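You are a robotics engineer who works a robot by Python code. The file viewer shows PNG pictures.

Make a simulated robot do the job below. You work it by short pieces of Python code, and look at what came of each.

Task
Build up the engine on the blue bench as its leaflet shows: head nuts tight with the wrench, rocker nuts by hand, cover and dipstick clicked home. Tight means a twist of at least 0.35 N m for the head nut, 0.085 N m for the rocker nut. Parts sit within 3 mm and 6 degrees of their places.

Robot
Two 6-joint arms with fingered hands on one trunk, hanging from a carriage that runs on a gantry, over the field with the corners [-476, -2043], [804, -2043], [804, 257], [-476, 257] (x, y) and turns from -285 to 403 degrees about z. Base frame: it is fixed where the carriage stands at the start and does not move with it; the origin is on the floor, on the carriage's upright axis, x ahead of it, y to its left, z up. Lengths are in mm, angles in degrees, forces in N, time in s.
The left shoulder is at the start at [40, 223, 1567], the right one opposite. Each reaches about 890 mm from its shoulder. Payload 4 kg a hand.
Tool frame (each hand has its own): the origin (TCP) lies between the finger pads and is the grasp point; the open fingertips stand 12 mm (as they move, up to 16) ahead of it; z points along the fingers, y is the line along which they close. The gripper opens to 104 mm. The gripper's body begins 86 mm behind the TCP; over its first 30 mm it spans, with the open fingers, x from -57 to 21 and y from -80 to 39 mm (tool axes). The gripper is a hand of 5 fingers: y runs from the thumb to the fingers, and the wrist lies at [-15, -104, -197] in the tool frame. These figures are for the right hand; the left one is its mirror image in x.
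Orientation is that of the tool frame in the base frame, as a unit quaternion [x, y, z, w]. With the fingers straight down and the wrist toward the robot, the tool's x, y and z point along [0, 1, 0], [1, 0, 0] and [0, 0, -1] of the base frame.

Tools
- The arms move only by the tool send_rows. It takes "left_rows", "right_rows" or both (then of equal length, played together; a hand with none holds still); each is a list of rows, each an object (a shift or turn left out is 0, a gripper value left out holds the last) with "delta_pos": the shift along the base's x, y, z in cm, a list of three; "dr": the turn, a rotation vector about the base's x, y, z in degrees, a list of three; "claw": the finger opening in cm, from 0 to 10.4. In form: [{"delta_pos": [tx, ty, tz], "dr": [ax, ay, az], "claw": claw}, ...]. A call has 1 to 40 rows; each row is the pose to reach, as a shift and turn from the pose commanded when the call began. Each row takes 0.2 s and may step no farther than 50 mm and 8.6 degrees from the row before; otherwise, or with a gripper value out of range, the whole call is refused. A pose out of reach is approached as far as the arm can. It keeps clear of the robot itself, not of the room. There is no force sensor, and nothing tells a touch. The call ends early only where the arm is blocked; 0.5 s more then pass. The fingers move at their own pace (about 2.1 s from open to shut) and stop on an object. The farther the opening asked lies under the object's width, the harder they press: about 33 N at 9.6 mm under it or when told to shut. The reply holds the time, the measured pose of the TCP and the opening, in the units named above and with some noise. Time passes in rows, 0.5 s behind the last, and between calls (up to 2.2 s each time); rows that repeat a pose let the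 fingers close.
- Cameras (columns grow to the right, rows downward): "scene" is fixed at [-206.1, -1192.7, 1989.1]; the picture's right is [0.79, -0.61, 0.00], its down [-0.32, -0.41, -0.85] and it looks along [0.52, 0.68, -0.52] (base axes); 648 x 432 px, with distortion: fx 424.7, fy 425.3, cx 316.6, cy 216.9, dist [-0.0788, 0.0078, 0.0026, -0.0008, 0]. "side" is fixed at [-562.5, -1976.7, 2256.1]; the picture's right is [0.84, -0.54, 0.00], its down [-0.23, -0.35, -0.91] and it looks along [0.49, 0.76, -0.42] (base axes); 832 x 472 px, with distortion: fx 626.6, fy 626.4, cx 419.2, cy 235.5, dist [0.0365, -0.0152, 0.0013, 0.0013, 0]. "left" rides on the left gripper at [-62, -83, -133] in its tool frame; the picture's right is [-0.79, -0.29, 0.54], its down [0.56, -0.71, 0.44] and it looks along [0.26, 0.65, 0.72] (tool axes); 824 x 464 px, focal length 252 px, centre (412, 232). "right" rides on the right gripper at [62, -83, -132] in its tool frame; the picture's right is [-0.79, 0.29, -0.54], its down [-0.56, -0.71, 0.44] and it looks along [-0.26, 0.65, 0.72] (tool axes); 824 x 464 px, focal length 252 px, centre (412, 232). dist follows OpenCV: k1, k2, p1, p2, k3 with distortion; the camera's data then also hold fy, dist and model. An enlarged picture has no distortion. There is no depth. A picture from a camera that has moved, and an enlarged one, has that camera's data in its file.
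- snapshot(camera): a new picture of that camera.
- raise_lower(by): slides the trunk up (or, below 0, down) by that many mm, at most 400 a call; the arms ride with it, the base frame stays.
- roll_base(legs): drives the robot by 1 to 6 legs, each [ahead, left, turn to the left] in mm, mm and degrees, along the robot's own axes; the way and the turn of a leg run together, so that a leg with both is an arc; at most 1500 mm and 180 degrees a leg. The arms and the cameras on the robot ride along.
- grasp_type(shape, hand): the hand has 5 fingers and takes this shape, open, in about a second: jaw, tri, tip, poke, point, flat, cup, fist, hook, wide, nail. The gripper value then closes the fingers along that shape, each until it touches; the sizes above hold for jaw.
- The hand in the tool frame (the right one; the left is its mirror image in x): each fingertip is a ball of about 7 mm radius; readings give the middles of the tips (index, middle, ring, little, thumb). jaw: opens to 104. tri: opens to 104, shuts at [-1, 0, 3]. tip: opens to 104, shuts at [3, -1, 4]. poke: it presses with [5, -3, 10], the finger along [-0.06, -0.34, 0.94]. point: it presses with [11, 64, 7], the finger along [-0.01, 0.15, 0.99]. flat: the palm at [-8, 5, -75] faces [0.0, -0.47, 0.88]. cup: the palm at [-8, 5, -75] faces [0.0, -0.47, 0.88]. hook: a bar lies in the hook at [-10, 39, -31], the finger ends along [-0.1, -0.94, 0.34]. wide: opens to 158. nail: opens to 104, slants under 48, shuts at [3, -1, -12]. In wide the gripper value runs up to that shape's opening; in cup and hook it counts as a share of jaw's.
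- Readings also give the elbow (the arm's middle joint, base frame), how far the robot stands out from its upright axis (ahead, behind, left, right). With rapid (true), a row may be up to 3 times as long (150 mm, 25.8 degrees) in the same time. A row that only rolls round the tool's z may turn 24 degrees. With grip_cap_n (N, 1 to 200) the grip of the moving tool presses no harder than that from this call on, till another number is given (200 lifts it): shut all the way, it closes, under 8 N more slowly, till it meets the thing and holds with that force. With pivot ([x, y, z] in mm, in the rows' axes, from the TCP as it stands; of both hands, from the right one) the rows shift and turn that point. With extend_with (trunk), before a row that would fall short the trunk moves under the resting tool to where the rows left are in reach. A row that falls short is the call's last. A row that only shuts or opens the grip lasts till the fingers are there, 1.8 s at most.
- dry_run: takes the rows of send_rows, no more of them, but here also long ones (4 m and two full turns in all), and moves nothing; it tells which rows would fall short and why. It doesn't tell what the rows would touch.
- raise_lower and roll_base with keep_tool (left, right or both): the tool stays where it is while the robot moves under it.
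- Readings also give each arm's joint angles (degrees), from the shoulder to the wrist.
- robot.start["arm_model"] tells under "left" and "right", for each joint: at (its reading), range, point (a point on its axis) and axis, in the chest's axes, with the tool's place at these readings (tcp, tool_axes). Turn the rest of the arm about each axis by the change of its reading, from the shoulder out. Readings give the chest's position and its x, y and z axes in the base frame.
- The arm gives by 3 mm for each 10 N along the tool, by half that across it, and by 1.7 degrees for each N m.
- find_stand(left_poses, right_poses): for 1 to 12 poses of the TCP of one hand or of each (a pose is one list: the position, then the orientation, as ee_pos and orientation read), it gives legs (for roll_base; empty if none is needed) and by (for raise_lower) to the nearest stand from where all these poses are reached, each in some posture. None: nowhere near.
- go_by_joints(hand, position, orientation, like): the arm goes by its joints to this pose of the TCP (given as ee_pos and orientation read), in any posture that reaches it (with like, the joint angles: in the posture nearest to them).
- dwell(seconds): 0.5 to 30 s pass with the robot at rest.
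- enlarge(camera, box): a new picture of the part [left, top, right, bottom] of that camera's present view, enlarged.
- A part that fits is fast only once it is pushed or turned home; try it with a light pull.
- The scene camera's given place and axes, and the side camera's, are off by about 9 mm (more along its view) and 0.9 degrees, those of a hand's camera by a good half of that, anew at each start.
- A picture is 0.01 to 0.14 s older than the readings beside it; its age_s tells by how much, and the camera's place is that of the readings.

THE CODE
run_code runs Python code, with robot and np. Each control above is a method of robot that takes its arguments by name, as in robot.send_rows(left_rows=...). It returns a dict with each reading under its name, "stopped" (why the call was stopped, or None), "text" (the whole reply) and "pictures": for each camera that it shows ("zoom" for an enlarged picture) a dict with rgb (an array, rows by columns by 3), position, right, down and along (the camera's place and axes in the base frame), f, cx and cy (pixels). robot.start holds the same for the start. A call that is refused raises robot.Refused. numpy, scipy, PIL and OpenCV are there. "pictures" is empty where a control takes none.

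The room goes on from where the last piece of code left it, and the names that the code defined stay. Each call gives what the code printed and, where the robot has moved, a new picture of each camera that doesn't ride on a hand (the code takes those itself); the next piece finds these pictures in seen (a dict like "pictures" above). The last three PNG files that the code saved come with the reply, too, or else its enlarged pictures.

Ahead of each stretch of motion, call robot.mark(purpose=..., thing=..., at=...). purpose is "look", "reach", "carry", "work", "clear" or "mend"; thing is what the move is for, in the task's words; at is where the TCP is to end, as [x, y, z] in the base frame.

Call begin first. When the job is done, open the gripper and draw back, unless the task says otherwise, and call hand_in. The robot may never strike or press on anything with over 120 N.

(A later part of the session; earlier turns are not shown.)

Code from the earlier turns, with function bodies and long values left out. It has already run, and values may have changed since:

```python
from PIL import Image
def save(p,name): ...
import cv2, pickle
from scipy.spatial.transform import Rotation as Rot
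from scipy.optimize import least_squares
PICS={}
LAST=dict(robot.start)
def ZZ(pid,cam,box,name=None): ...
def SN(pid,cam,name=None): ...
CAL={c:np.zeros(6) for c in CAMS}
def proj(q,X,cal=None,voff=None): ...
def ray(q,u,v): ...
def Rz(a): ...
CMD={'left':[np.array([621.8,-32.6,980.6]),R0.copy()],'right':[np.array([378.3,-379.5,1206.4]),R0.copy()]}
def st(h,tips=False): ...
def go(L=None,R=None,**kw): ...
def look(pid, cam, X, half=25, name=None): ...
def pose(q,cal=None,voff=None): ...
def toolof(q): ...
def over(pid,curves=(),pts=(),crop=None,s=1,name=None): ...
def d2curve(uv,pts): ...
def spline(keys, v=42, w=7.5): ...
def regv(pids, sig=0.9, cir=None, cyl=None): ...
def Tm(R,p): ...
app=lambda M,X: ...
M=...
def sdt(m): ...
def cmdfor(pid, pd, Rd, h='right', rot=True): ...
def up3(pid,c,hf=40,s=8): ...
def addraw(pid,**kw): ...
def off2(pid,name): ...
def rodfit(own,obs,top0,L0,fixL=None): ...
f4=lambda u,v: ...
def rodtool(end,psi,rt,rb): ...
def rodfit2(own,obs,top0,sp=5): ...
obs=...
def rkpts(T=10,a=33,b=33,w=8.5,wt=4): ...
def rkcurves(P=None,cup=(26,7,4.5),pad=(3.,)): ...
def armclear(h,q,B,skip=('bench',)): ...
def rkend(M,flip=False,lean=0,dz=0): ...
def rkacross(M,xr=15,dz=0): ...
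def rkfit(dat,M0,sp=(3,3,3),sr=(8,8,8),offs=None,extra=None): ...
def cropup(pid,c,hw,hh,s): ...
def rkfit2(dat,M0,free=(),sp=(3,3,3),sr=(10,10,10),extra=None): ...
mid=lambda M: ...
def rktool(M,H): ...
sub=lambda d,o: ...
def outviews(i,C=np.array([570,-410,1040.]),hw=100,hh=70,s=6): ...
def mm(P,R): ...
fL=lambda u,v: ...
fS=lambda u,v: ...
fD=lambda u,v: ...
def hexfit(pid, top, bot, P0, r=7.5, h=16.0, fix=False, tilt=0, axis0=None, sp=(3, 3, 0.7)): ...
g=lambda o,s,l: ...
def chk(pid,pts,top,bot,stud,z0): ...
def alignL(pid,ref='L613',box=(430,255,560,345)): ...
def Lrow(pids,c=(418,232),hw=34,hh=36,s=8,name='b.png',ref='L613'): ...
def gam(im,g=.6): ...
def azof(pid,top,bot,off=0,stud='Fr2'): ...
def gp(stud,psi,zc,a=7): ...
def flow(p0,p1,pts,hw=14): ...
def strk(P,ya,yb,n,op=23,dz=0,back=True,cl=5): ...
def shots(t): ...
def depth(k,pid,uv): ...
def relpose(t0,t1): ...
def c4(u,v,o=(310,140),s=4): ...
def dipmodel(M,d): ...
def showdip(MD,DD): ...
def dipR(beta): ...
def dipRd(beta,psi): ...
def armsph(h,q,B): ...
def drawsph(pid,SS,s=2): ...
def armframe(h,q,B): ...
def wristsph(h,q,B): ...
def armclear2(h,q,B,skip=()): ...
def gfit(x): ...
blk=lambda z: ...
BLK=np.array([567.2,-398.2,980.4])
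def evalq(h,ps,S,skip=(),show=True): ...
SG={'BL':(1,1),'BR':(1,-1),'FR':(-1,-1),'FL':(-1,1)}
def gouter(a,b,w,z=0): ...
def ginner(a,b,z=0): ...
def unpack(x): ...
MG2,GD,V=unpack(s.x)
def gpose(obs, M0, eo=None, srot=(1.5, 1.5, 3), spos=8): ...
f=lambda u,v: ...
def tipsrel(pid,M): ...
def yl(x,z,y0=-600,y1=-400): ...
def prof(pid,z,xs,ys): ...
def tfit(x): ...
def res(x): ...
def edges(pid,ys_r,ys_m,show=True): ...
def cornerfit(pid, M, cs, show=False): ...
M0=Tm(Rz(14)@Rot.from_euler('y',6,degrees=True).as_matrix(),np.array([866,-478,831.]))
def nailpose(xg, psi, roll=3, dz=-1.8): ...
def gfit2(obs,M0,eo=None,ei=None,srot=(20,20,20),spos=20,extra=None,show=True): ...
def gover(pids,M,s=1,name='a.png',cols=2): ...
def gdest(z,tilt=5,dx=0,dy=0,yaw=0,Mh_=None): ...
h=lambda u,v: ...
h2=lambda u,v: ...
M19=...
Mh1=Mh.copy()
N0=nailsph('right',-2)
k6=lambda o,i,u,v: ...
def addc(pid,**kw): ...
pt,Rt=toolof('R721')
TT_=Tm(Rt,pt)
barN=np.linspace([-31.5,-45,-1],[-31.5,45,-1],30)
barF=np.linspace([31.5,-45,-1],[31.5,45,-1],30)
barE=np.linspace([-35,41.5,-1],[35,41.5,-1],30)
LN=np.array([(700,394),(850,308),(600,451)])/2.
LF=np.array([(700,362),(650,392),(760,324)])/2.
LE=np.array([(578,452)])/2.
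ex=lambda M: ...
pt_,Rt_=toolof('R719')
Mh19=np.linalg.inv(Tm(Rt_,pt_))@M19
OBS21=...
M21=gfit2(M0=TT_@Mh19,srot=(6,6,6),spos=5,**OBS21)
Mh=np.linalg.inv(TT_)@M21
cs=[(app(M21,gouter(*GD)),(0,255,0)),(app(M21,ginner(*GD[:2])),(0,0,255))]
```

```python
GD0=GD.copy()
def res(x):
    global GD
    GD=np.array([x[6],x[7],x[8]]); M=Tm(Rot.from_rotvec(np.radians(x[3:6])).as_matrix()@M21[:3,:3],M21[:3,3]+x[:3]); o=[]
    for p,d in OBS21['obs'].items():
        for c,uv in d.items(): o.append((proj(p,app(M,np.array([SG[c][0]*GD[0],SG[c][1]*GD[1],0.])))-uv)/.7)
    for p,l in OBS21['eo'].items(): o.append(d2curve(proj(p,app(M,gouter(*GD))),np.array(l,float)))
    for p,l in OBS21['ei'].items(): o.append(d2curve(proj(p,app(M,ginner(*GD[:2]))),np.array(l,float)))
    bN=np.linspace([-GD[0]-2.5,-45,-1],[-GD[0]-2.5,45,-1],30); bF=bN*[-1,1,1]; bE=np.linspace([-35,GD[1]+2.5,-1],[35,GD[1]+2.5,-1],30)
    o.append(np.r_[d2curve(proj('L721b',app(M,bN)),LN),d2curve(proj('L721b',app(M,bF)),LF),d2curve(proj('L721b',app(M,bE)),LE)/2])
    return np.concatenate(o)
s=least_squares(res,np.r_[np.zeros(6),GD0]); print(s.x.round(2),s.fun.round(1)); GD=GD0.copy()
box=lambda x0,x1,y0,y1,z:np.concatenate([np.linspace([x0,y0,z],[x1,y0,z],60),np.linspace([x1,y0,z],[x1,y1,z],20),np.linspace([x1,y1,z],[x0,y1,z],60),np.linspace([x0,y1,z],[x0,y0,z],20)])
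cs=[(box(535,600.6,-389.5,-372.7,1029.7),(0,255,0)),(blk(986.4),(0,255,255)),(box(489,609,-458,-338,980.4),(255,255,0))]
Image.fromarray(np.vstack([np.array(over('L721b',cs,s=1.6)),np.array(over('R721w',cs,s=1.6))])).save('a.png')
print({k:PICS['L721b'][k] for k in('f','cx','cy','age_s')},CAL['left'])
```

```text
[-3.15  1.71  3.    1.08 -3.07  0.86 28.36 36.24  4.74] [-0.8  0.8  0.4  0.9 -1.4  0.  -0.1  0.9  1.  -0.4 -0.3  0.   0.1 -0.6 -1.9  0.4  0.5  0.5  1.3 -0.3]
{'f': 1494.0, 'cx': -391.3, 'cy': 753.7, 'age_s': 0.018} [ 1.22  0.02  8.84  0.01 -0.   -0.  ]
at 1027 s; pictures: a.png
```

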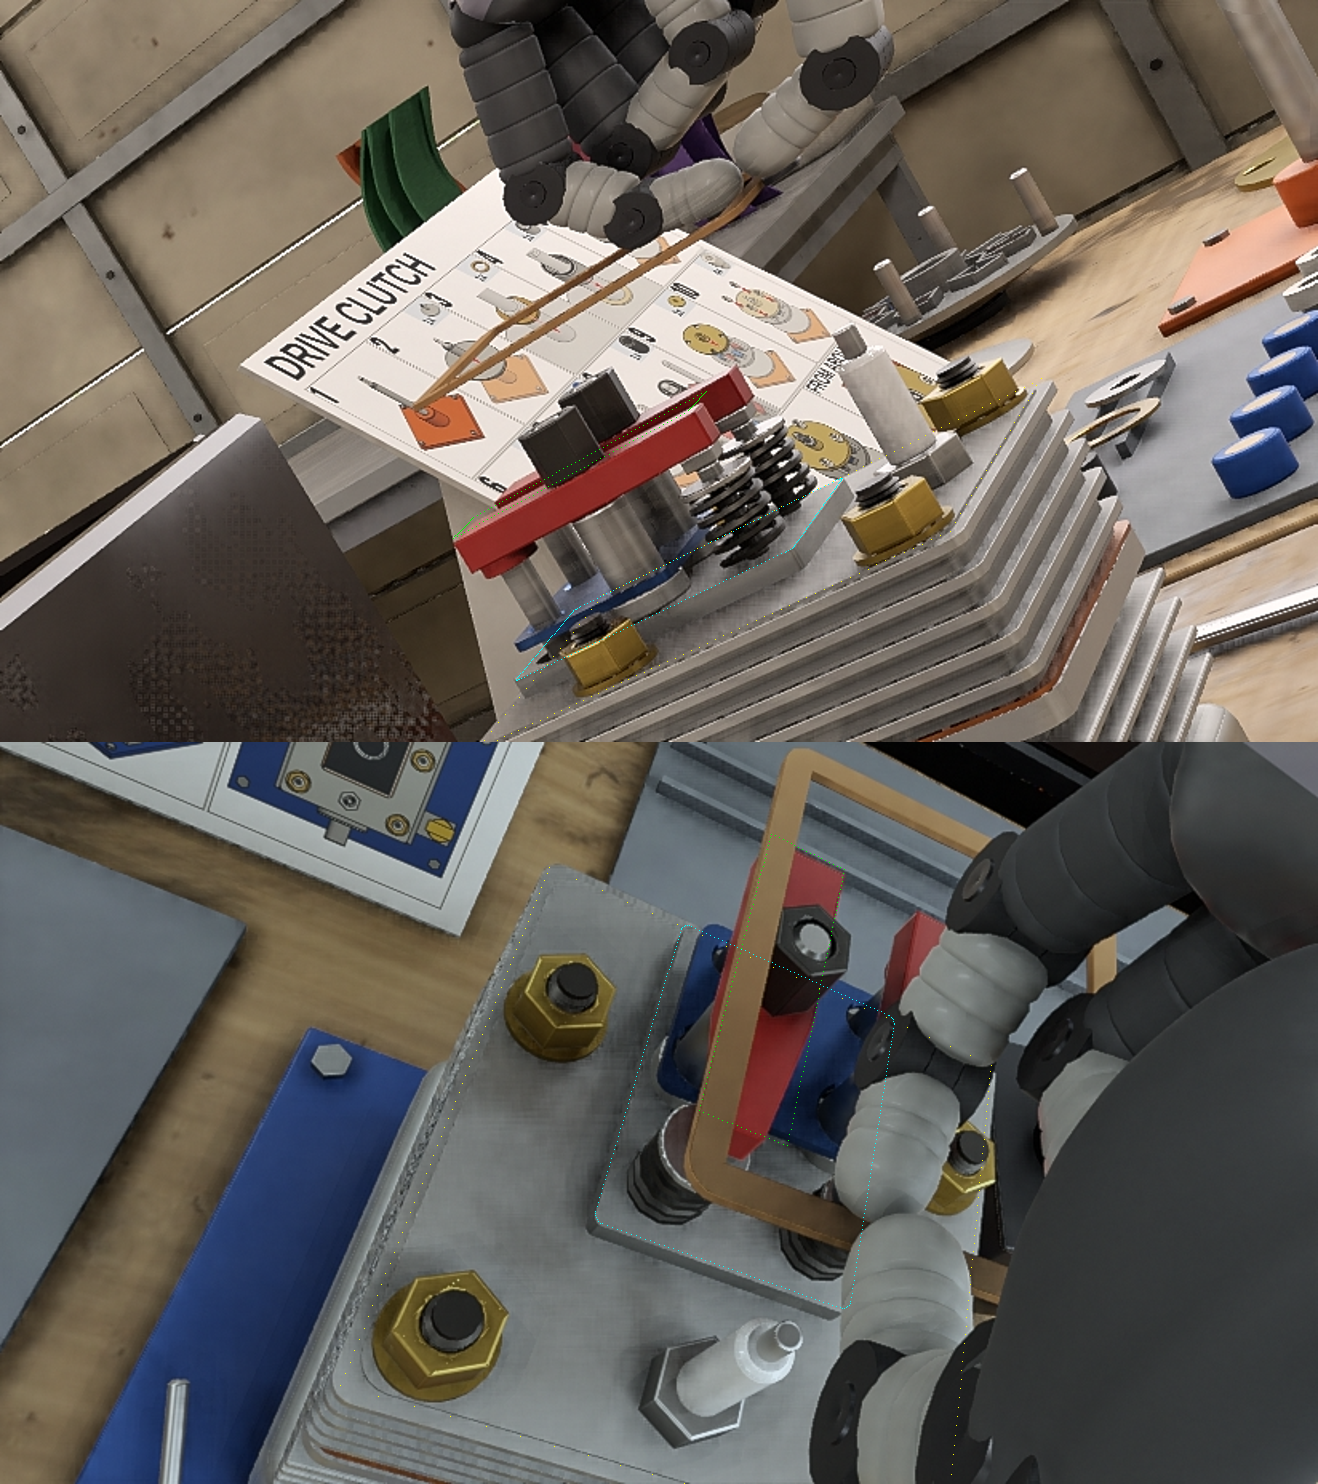

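```python
print(pose(PICS['R721'])[0],pose(PICS['L721b'])[0])
def miss(a,b):
    p1,d1=ray(*a); p2,d2=ray(*b); A=np.c_[d1,-d2]; t=np.linalg.lstsq(A,p2-p1,rcond=None)[0]; return p1+d1*t[0],p2+d2*t[1]
print('FL outer',miss(('R721u',283,131),('L721b',230+146/5,60+970/5)))
print('FR outer',miss(('R721',195,172),('L721b',230+1135/5,60+368/5)))
for c,(i,j) in SG.items(): print(c,app(M21,np.array([i*GD[0],j*GD[1],0])))
ZZ('D723','side',[400,270,480,316],'a.png'); ZZ('S723','scene',[315,265,385,312],'b.png')
```

```text
[ 435.   -327.39 1198.49] [ 302.93  306.64 1126.2 ]
FL outer (array([ 584.79, -362.9 , 1065.12]), array([ 587.07, -362.14, 1067.48]))
FR outer (array([ 502.3 , -364.65, 1067.73]), array([ 503.08, -364.45, 1068.07]))
BL [ 584.5  -425.62 1065.41]
BR [ 506.7  -425.65 1069.14]
FR [ 506.61 -367.62 1067.87]
FL [ 584.41 -367.59 1064.14]
at 1027 s; pictures: a.png, b.png
```

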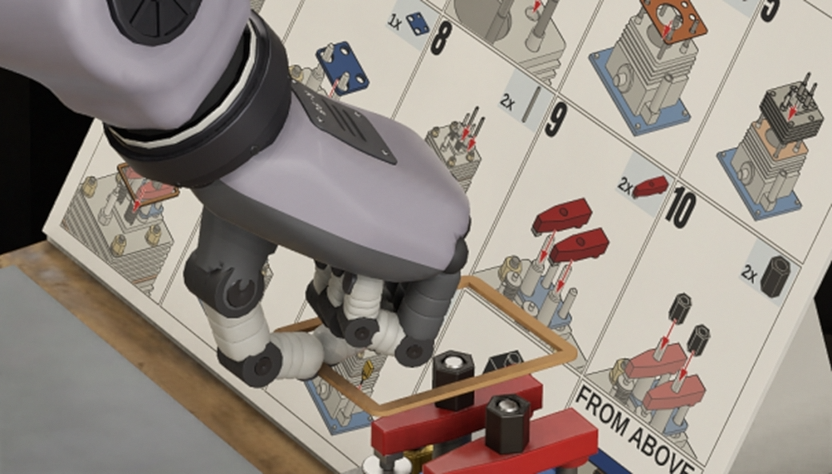

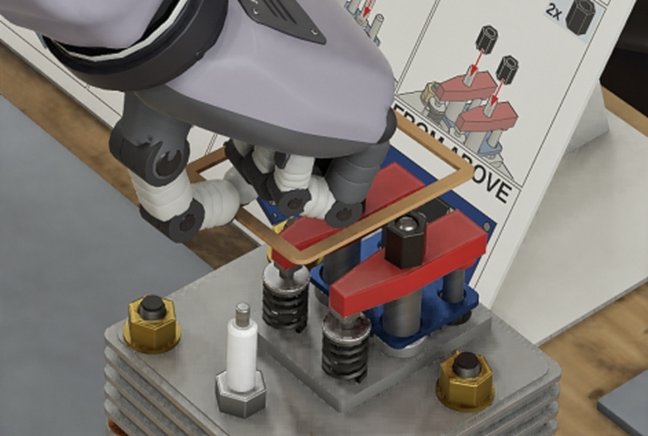

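```python
def gnear(zn,tilt=5,xin=528.3,dy=0,yaw=0):
    # near bar's inner top edge at (xin, zn)
    R=Rz(yaw)@Rot.from_euler('y',tilt,degrees=True).as_matrix()@Rz(-90); M=Tm(R,np.array([xin,BLK[1]+dy,zn])+R@[0,GD[1],0]); T=M@np.linalg.inv(Mh); return T[:3,3],T[:3,:3]
pc,Rc=cmdfor('R721',*gnear(1046,tilt=5)); p0,R0_=CMD['right']
ps=spline([(p0,R0_),(pc+[-2,0,13],Rc),(pc,Rc)],v=8,w=4)
GS=np.c_[app(Mh,gouter(GD[0],GD[1],2.5)),np.full(len(gouter(GD[0],GD[1],2.5)),2.5)]; NG=np.r_[N0,GS]
o=evalq('right',ps,NG,skip=('rs1','rs2')); assert o[:,2].min()>1.5
go(R=ps); st('right',True)
ZZ('R724','right',[345,235,485,314]); ZZ('R724u','right',[350,150,490,229]); ZZ('R724w','right',[215,150,515,319]); look('L724','left',[560,-398,1030],half=20)
pt,Rt=toolof('R724'); gover(['R724','R724u','R724w','L724'],Tm(Rt,pt)@Mh)
```

```text
[ 512. -393. 1062.] -10 m 13 step 2 20.6 rn1 (199.0, 'plug') [-20.  15.   0. 127.   1. -73.  31.]
[ 519. -393. 1059.] -10 m 15 step 1 18.1 rn1 (194.0, 'plug') [-19.  15.   0. 125.   2. -74.  31.]
[ 524. -394. 1055.] -10 m 16 step 2 13.9 rn1 (189.0, 'plug') [-17.  16.   0. 124.   3. -74.  31.]
[ 526. -394. 1048.] -10 m 17 step 1 8.8 rn1 (182.0, 'plug') [-17.  15.   0. 123.   3. -73.  30.]
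[ 527. -394. 1041.] -10 m 19 step 1 4.9 rn1 (175.0, 'plug') [-17.  15.   0. 121.   3. -72.  30.]
min margin 13.2 max step 2 min clear 4.9 arm 175
right t 1028.7 pos [ 525.8 -393.1 1040.4] yaw -10.2 err [-0.98  0.61 -0.34] [ 0.   -0.18  0.25] gap 0.3 q [-18, 15, 0, 121, 3, -72, 30]
right t 1028.7 pos [ 525.8 -393.1 1040.4] yaw -10.2 err [-0.98  0.61 -0.34] [ 0.   -0.18  0.25] gap 0.3 q [-18, 15, 0, 121, 3, -72, 30]
   tips [[5.9, 3.5, -13.1], [-9.3, -3.0, -59.3], [-27.6, -4.1, -65.6], [-43.2, -7.3, -71.1], [0.3, -9.0, -12.3]]
at 1029 s; pictures: scene, side, a.png
```

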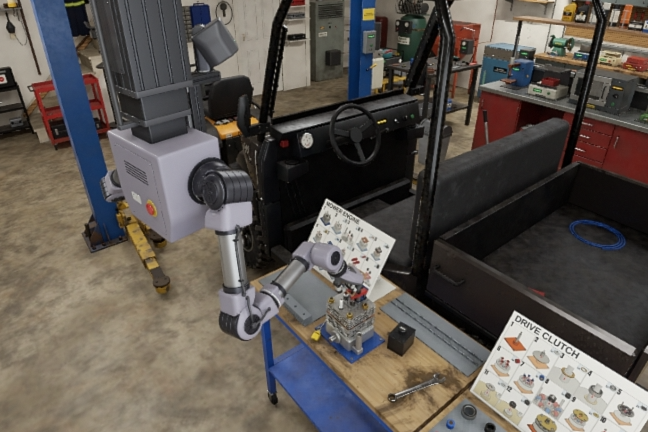

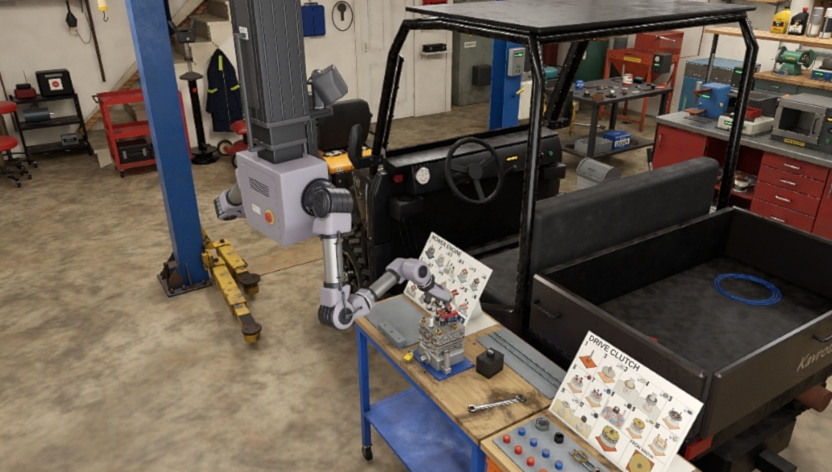

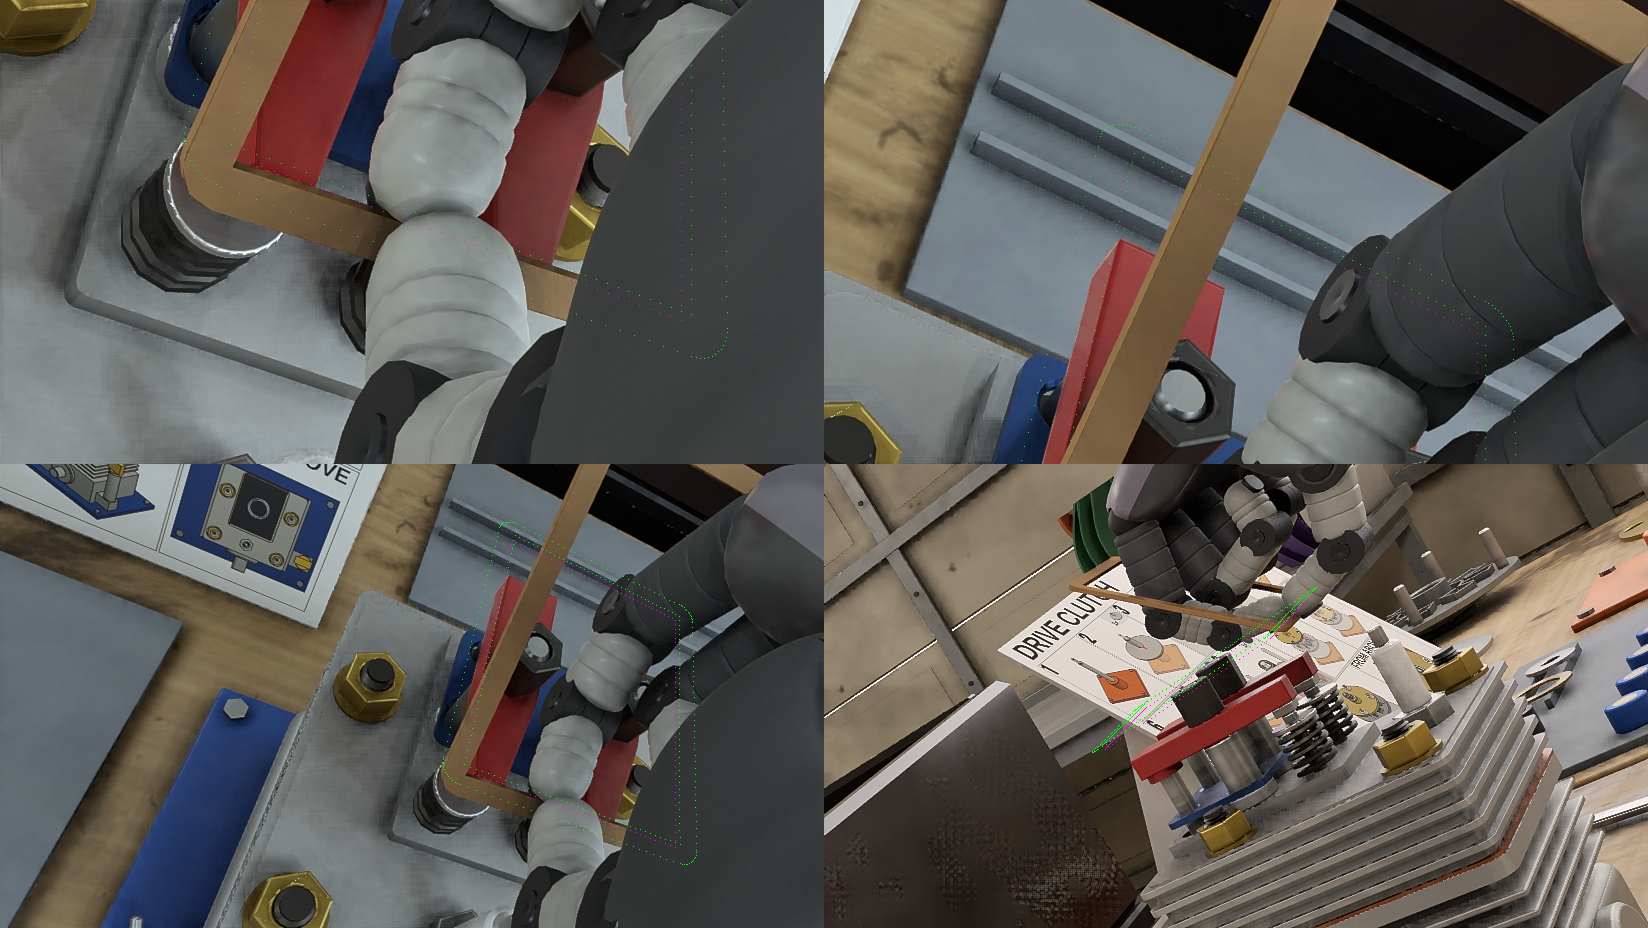

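```python
p0,Rc=CMD['right']
go(R=[(p0+[0,0,-2],Rc,None),(p0+[0,0,-4],Rc,None)],cap=2.5); st('right',True)
ZZ('R725','right',[345,235,485,314]); ZZ('R725u','right',[350,150,490,229]); ZZ('R725w','right',[215,120,515,289]); look('L725','left',[560,-398,1030],half=20)
pt,Rt=toolof('R725'); gover(['R725','R725u','R725w','L725'],Tm(Rt,pt)@Mh)
```

```text
right t 1030.2 pos [ 526.9 -392.6 1036.7] yaw -10.2 err [ 0.12  1.11 -0.04] [-0.09 -0.25  0.25] gap 0.3 q [-17, 14, 0, 121, 3, -71, 30]
right t 1030.2 pos [ 526.9 -392.6 1036.7] yaw -10.2 err [ 0.12  1.11 -0.04] [-0.09 -0.25  0.25] gap 0.3 q [-17, 14, 0, 121, 3, -71, 30]
   tips [[5.8, 3.1, -11.7], [-10.2, -3.5, -53.2], [-27.0, -5.9, -60.9], [-42.0, -8.1, -67.3], [0.3, -9.0, -12.3]]
at 1030 s; pictures: scene, side, a.png
```

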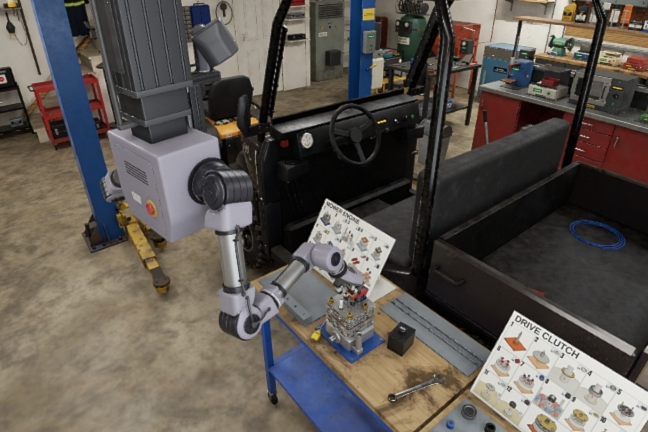

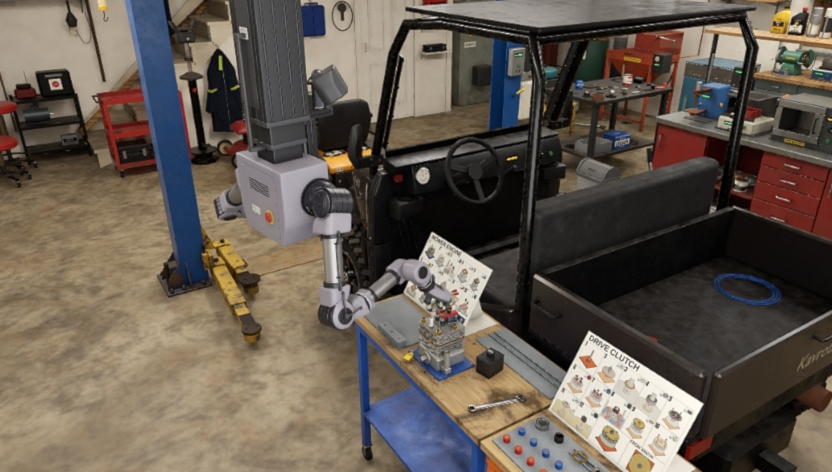

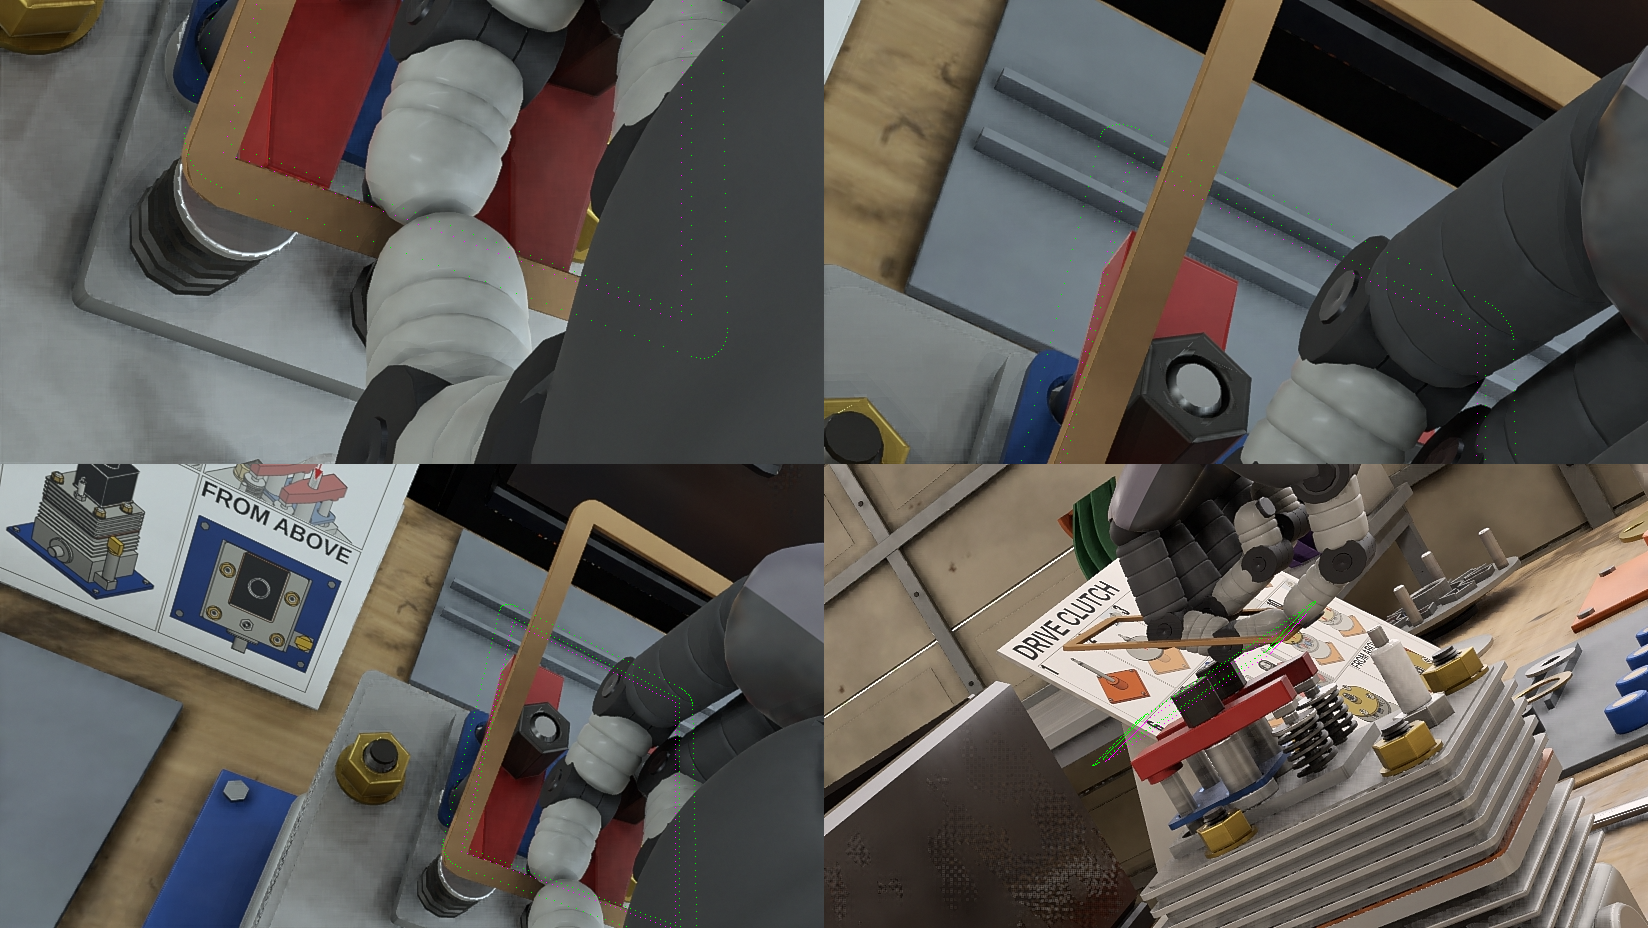

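```python
p0,Rc=CMD['right']
go(R=[(p0+[0,0,-2],Rc,None),(p0+[0,0,-4],Rc,None)],cap=1); st('right',True)
ZZ('R726','right',[345,235,485,314]); ZZ('R726u','right',[350,150,490,229]); ZZ('R726w','right',[215,120,515,289]); look('L726','left',[560,-398,1030],half=20)
pt,Rt=toolof('R726'); gover(['R726','R726u','R726w','L726'],Tm(Rt,pt)@Mh)
```

```text
right t 1031.1 pos [ 526.2 -391.9 1032.7] yaw -10.2 err [-0.58  1.81 -0.04] [ 0.   -0.18  0.25] gap 0.3 q [-17, 14, 0, 120, 2, -70, 30]
right t 1031.1 pos [ 526.2 -391.9 1032.7] yaw -10.2 err [-0.58  1.81 -0.04] [ 0.   -0.18  0.25] gap 0.3 q [-17, 14, 0, 120, 2, -70, 30]
   tips [[5.6, 3.9, -11.4], [-10.2, -3.5, -50.6], [-25.6, -6.6, -59.6], [-42.6, -9.0, -65.1], [0.2, -9.7, -12.7]]
at 1031 s; pictures: scene, side, a.png
```

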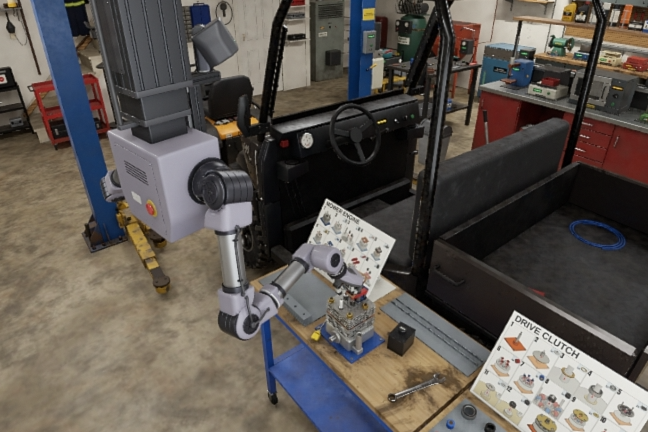

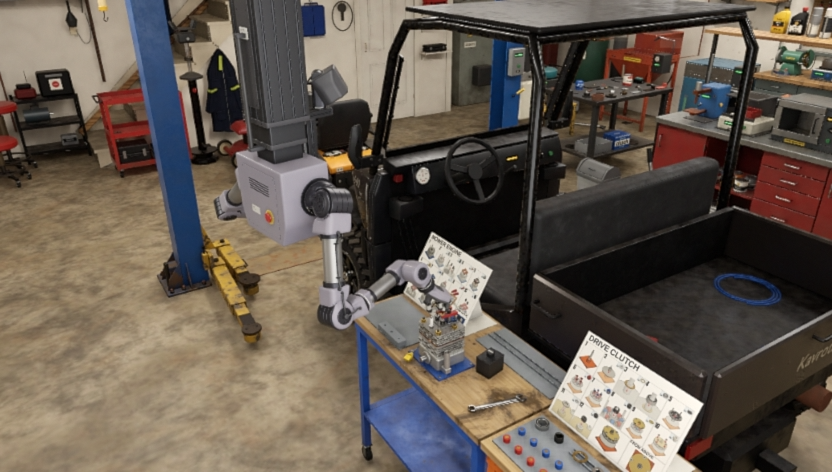

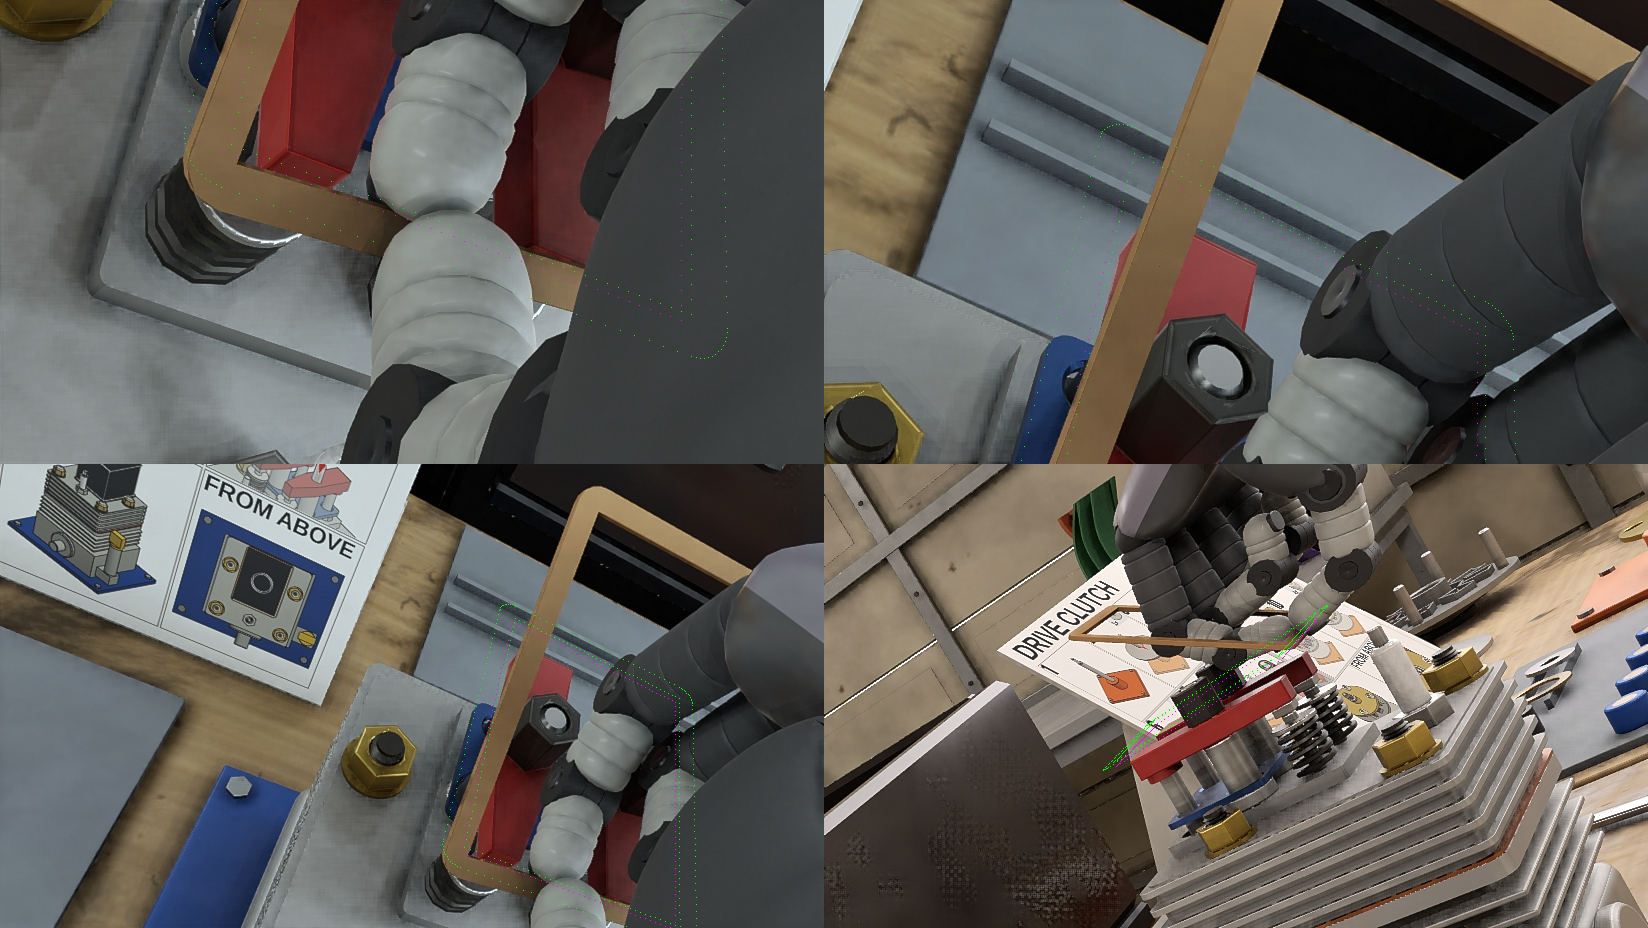

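```python
cs=[('R726',(238,163)),('R726w',(599,48)),('R726w',(469,393)),('R726w',(387,283)),('R726w',(554,253)),('R726w',(239,322))]
im=[cropup(p,c,26,26,6) for p,c in cs[:5]]; print([o.tolist() for i,o in im])
Image.fromarray(np.hstack([i for i,o in im])).save('a.png')
ZZ('R726v','right',[200,230,480,388],'b.png'); save(PICS['R726w'],'c.png')
```

```text
[[212, 137], [573, 22], [443, 367], [361, 257], [528, 227]]
at 1031 s; pictures: a.png, b.png, c.png
```

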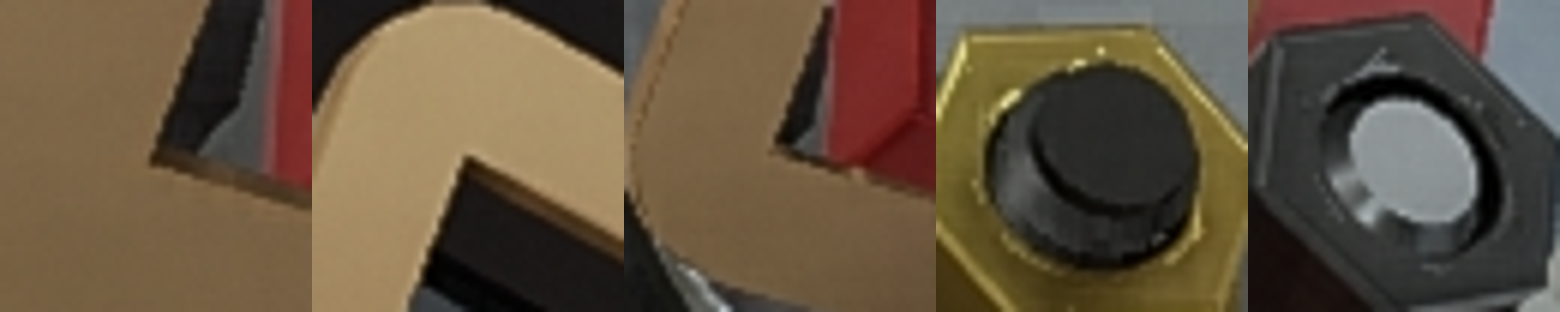

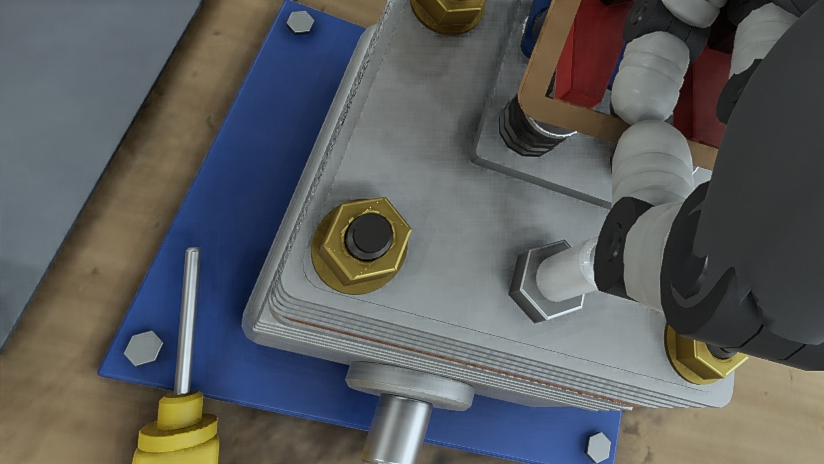

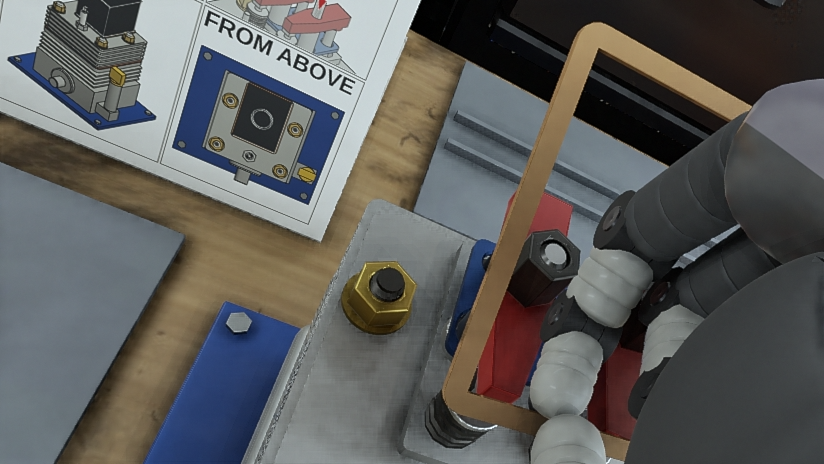

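```python
import inspect
SN('R730','right','a.png')
ZZ('R730w','right',[215,120,515,289],'b.png')
look('L730','left',[560,-398,1040],half=45,name='c.png')
print(toolof('R730'))
```

```text
(array([ 525.98, -393.55, 1032.76]), array([[ 0.18,  0.98, -0.05],
       [ 0.98, -0.18,  0.1 ],
       [ 0.09, -0.07, -0.99]]))
at 1031 s; pictures: a.png, b.png, c.png
```

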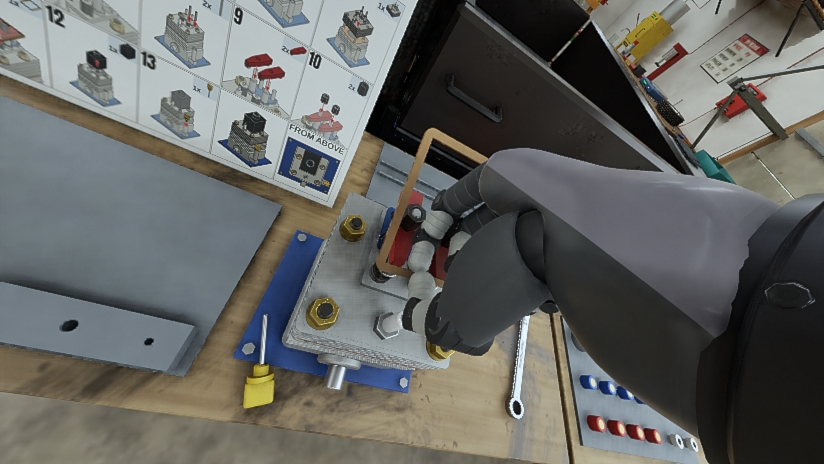

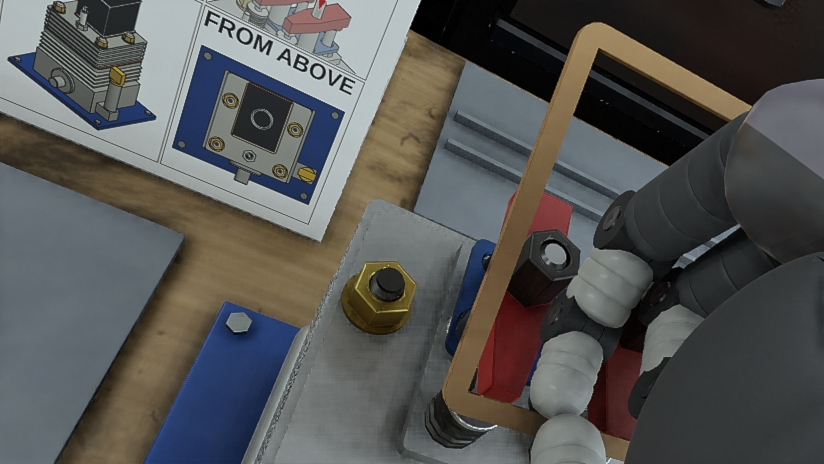

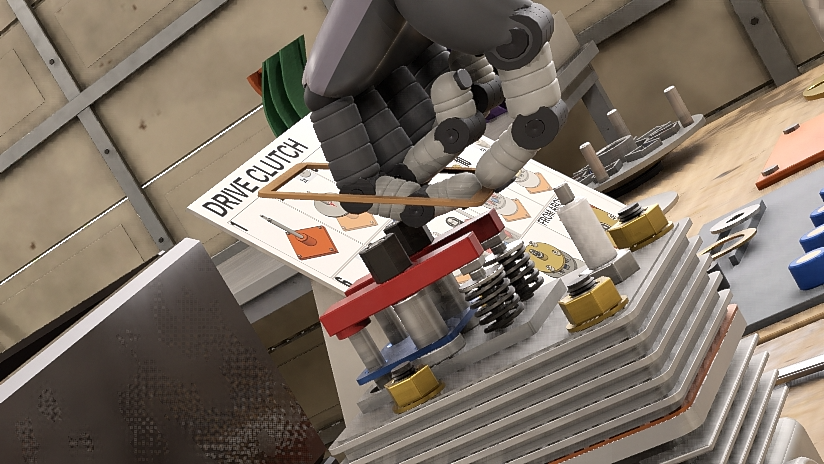

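```python
ims=[]
for pid,c in [('R730w',(599,48)),('R730w',(468,392)),('R730w',(389,283)),('R730w',(553,253)),('L730',(280,188)),('L730',(318,170))]:
    o=[int(c[0]-25),int(c[1]-25)]; im=PICS[pid]['rgb'][o[1]:o[1]+50,o[0]:o[0]+50]; ims.append(cv2.resize(im,None,fx=6,fy=6,interpolation=cv2.INTER_CUBIC)); print(pid,o)
Image.fromarray(np.vstack([np.hstack(ims[:3]),np.hstack(ims[3:])])).save('a.png')
look('L730b','left',[575,-380,1055],half=25,name='b.png')
```

```text
R730w [574, 23]
R730w [443, 367]
R730w [364, 258]
R730w [528, 228]
L730 [255, 163]
L730 [293, 145]
at 1031 s; pictures: a.png, b.png
```

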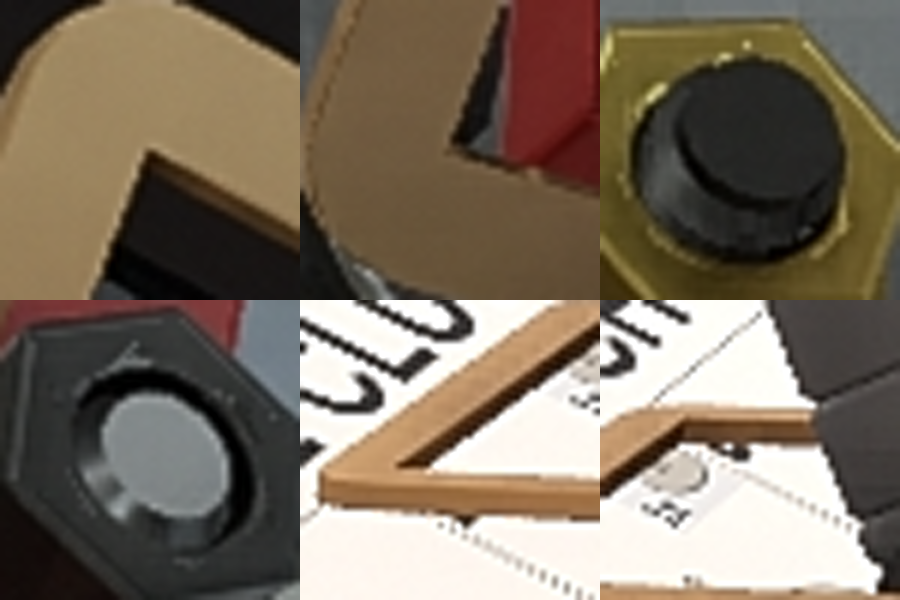

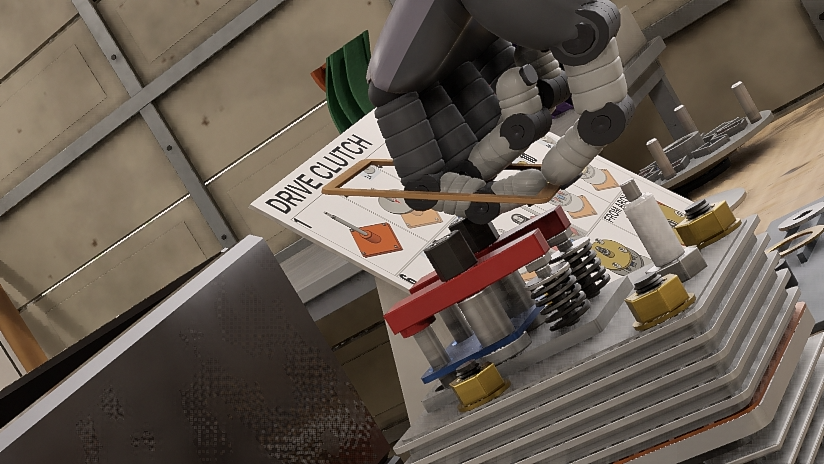

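```python
addc('R730w',sB=(364+(762-600)/6,258+130/6),Fr1=(528+165/6,228+(455-300)/6))
addc('R730',sA=(326.5,311.5))
print(PICS['R730']['vk'],PICS['R730w']['vk'],PICS['L730']['vk'],PICS['L721b']['vk'])
regv(['R730w'])
obs={'R730w':{'FL':np.array([574+150/6,23+152/6]),'FR':np.array([443+(447-300)/6,367+151/6])},'L730':{'FL':np.array([255+(395-300)/6,163+(467-300)/6]),'BL':np.array([293+(686-600)/6,145+(415-300)/6])}}
pt,Rt=toolof('R730w'); M0=Tm(Rt,pt)@Mh1
for c in SG: print(c,app(M0,np.array([SG[c][0]*GD[0],SG[c][1]*GD[1],0.])))
M=gfit2(obs,M0)
for c in SG: print(c,app(M,np.array([SG[c][0]*GD[0],SG[c][1]*GD[1],0.])))
print(M); gover(['R730w','L730'],M,cols=1)
```

```text
Traceback (most recent call last):
  File "code734", line 3, in <module>
    print(PICS['R730']['vk'],PICS['R730w']['vk'],PICS['L730']['vk'],PICS['L721b']['vk'])
                             ~~~~~~~~~~~~~^^^^^^
KeyError: 'vk'
at 1031 s; pictures: none, as the robot has not moved
```

```python
for p in ['R730','R730w','L730','L721b']: pose(PICS[p]); print(PICS[p]['vk'])
regv(['R730w'])
obs={'R730w':{'FL':np.array([574+150/6,23+152/6]),'FR':np.array([443+(447-300)/6,367+151/6])},'L730':{'FL':np.array([255+(395-300)/6,163+(467-300)/6]),'BL':np.array([293+(686-600)/6,145+(415-300)/6])}}
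pt,Rt=toolof('R730w'); M0=Tm(Rt,pt)@Mh1
for c in SG: print(c,app(M0,np.array([SG[c][0]*GD[0],SG[c][1]*GD[1],0.])))
M=gfit2(obs,M0)
for c in SG: print(c,app(M,np.array([SG[c][0]*GD[0],SG[c][1]*GD[1],0.])))
print(M); gover(['R730w','L730'],M,cols=1)
```

```text
('right', np.float64(462.3), np.float64(-330.9), np.float64(1174.8))
('right', np.float64(462.3), np.float64(-330.9), np.float64(1174.8))
('left', np.float64(295.5), np.float64(313.5), np.float64(1129.0))
('left', np.float64(295.9), np.float64(313.1), np.float64(1129.0))
R730w off [ 0.2   0.81 -0.38] [ 0.03 -0.02  0.01] res [ 0.3 -1.3 -0.5  0.7]
BL [ 601.11 -423.99 1065.22]
BR [ 529.13 -425.55 1035.49]
FR [ 524.2  -368.42 1044.45]
FL [ 596.18 -366.86 1074.18]
d [ -4.47   0.94   9.55  -5.9  -15.36  -1.37] sd [0.3  0.15 0.37 0.34 0.74 0.29] res [-0.1 -0.7  0.3 -0.2  1.3  0.4  0.6  0.1]
BL [ 591.49 -422.19 1087.29]
BR [ 529.87 -426.14 1039.81]
FR [ 524.88 -368.34 1041.47]
FL [ 586.5  -364.39 1088.95]
[[   0.09    0.79   -0.61  558.18]
 [  -1.      0.05   -0.08 -395.27]
 [  -0.03    0.61    0.79 1064.38]
 [   0.      0.      0.      1.  ]]
at 1031 s; pictures: a.png
```

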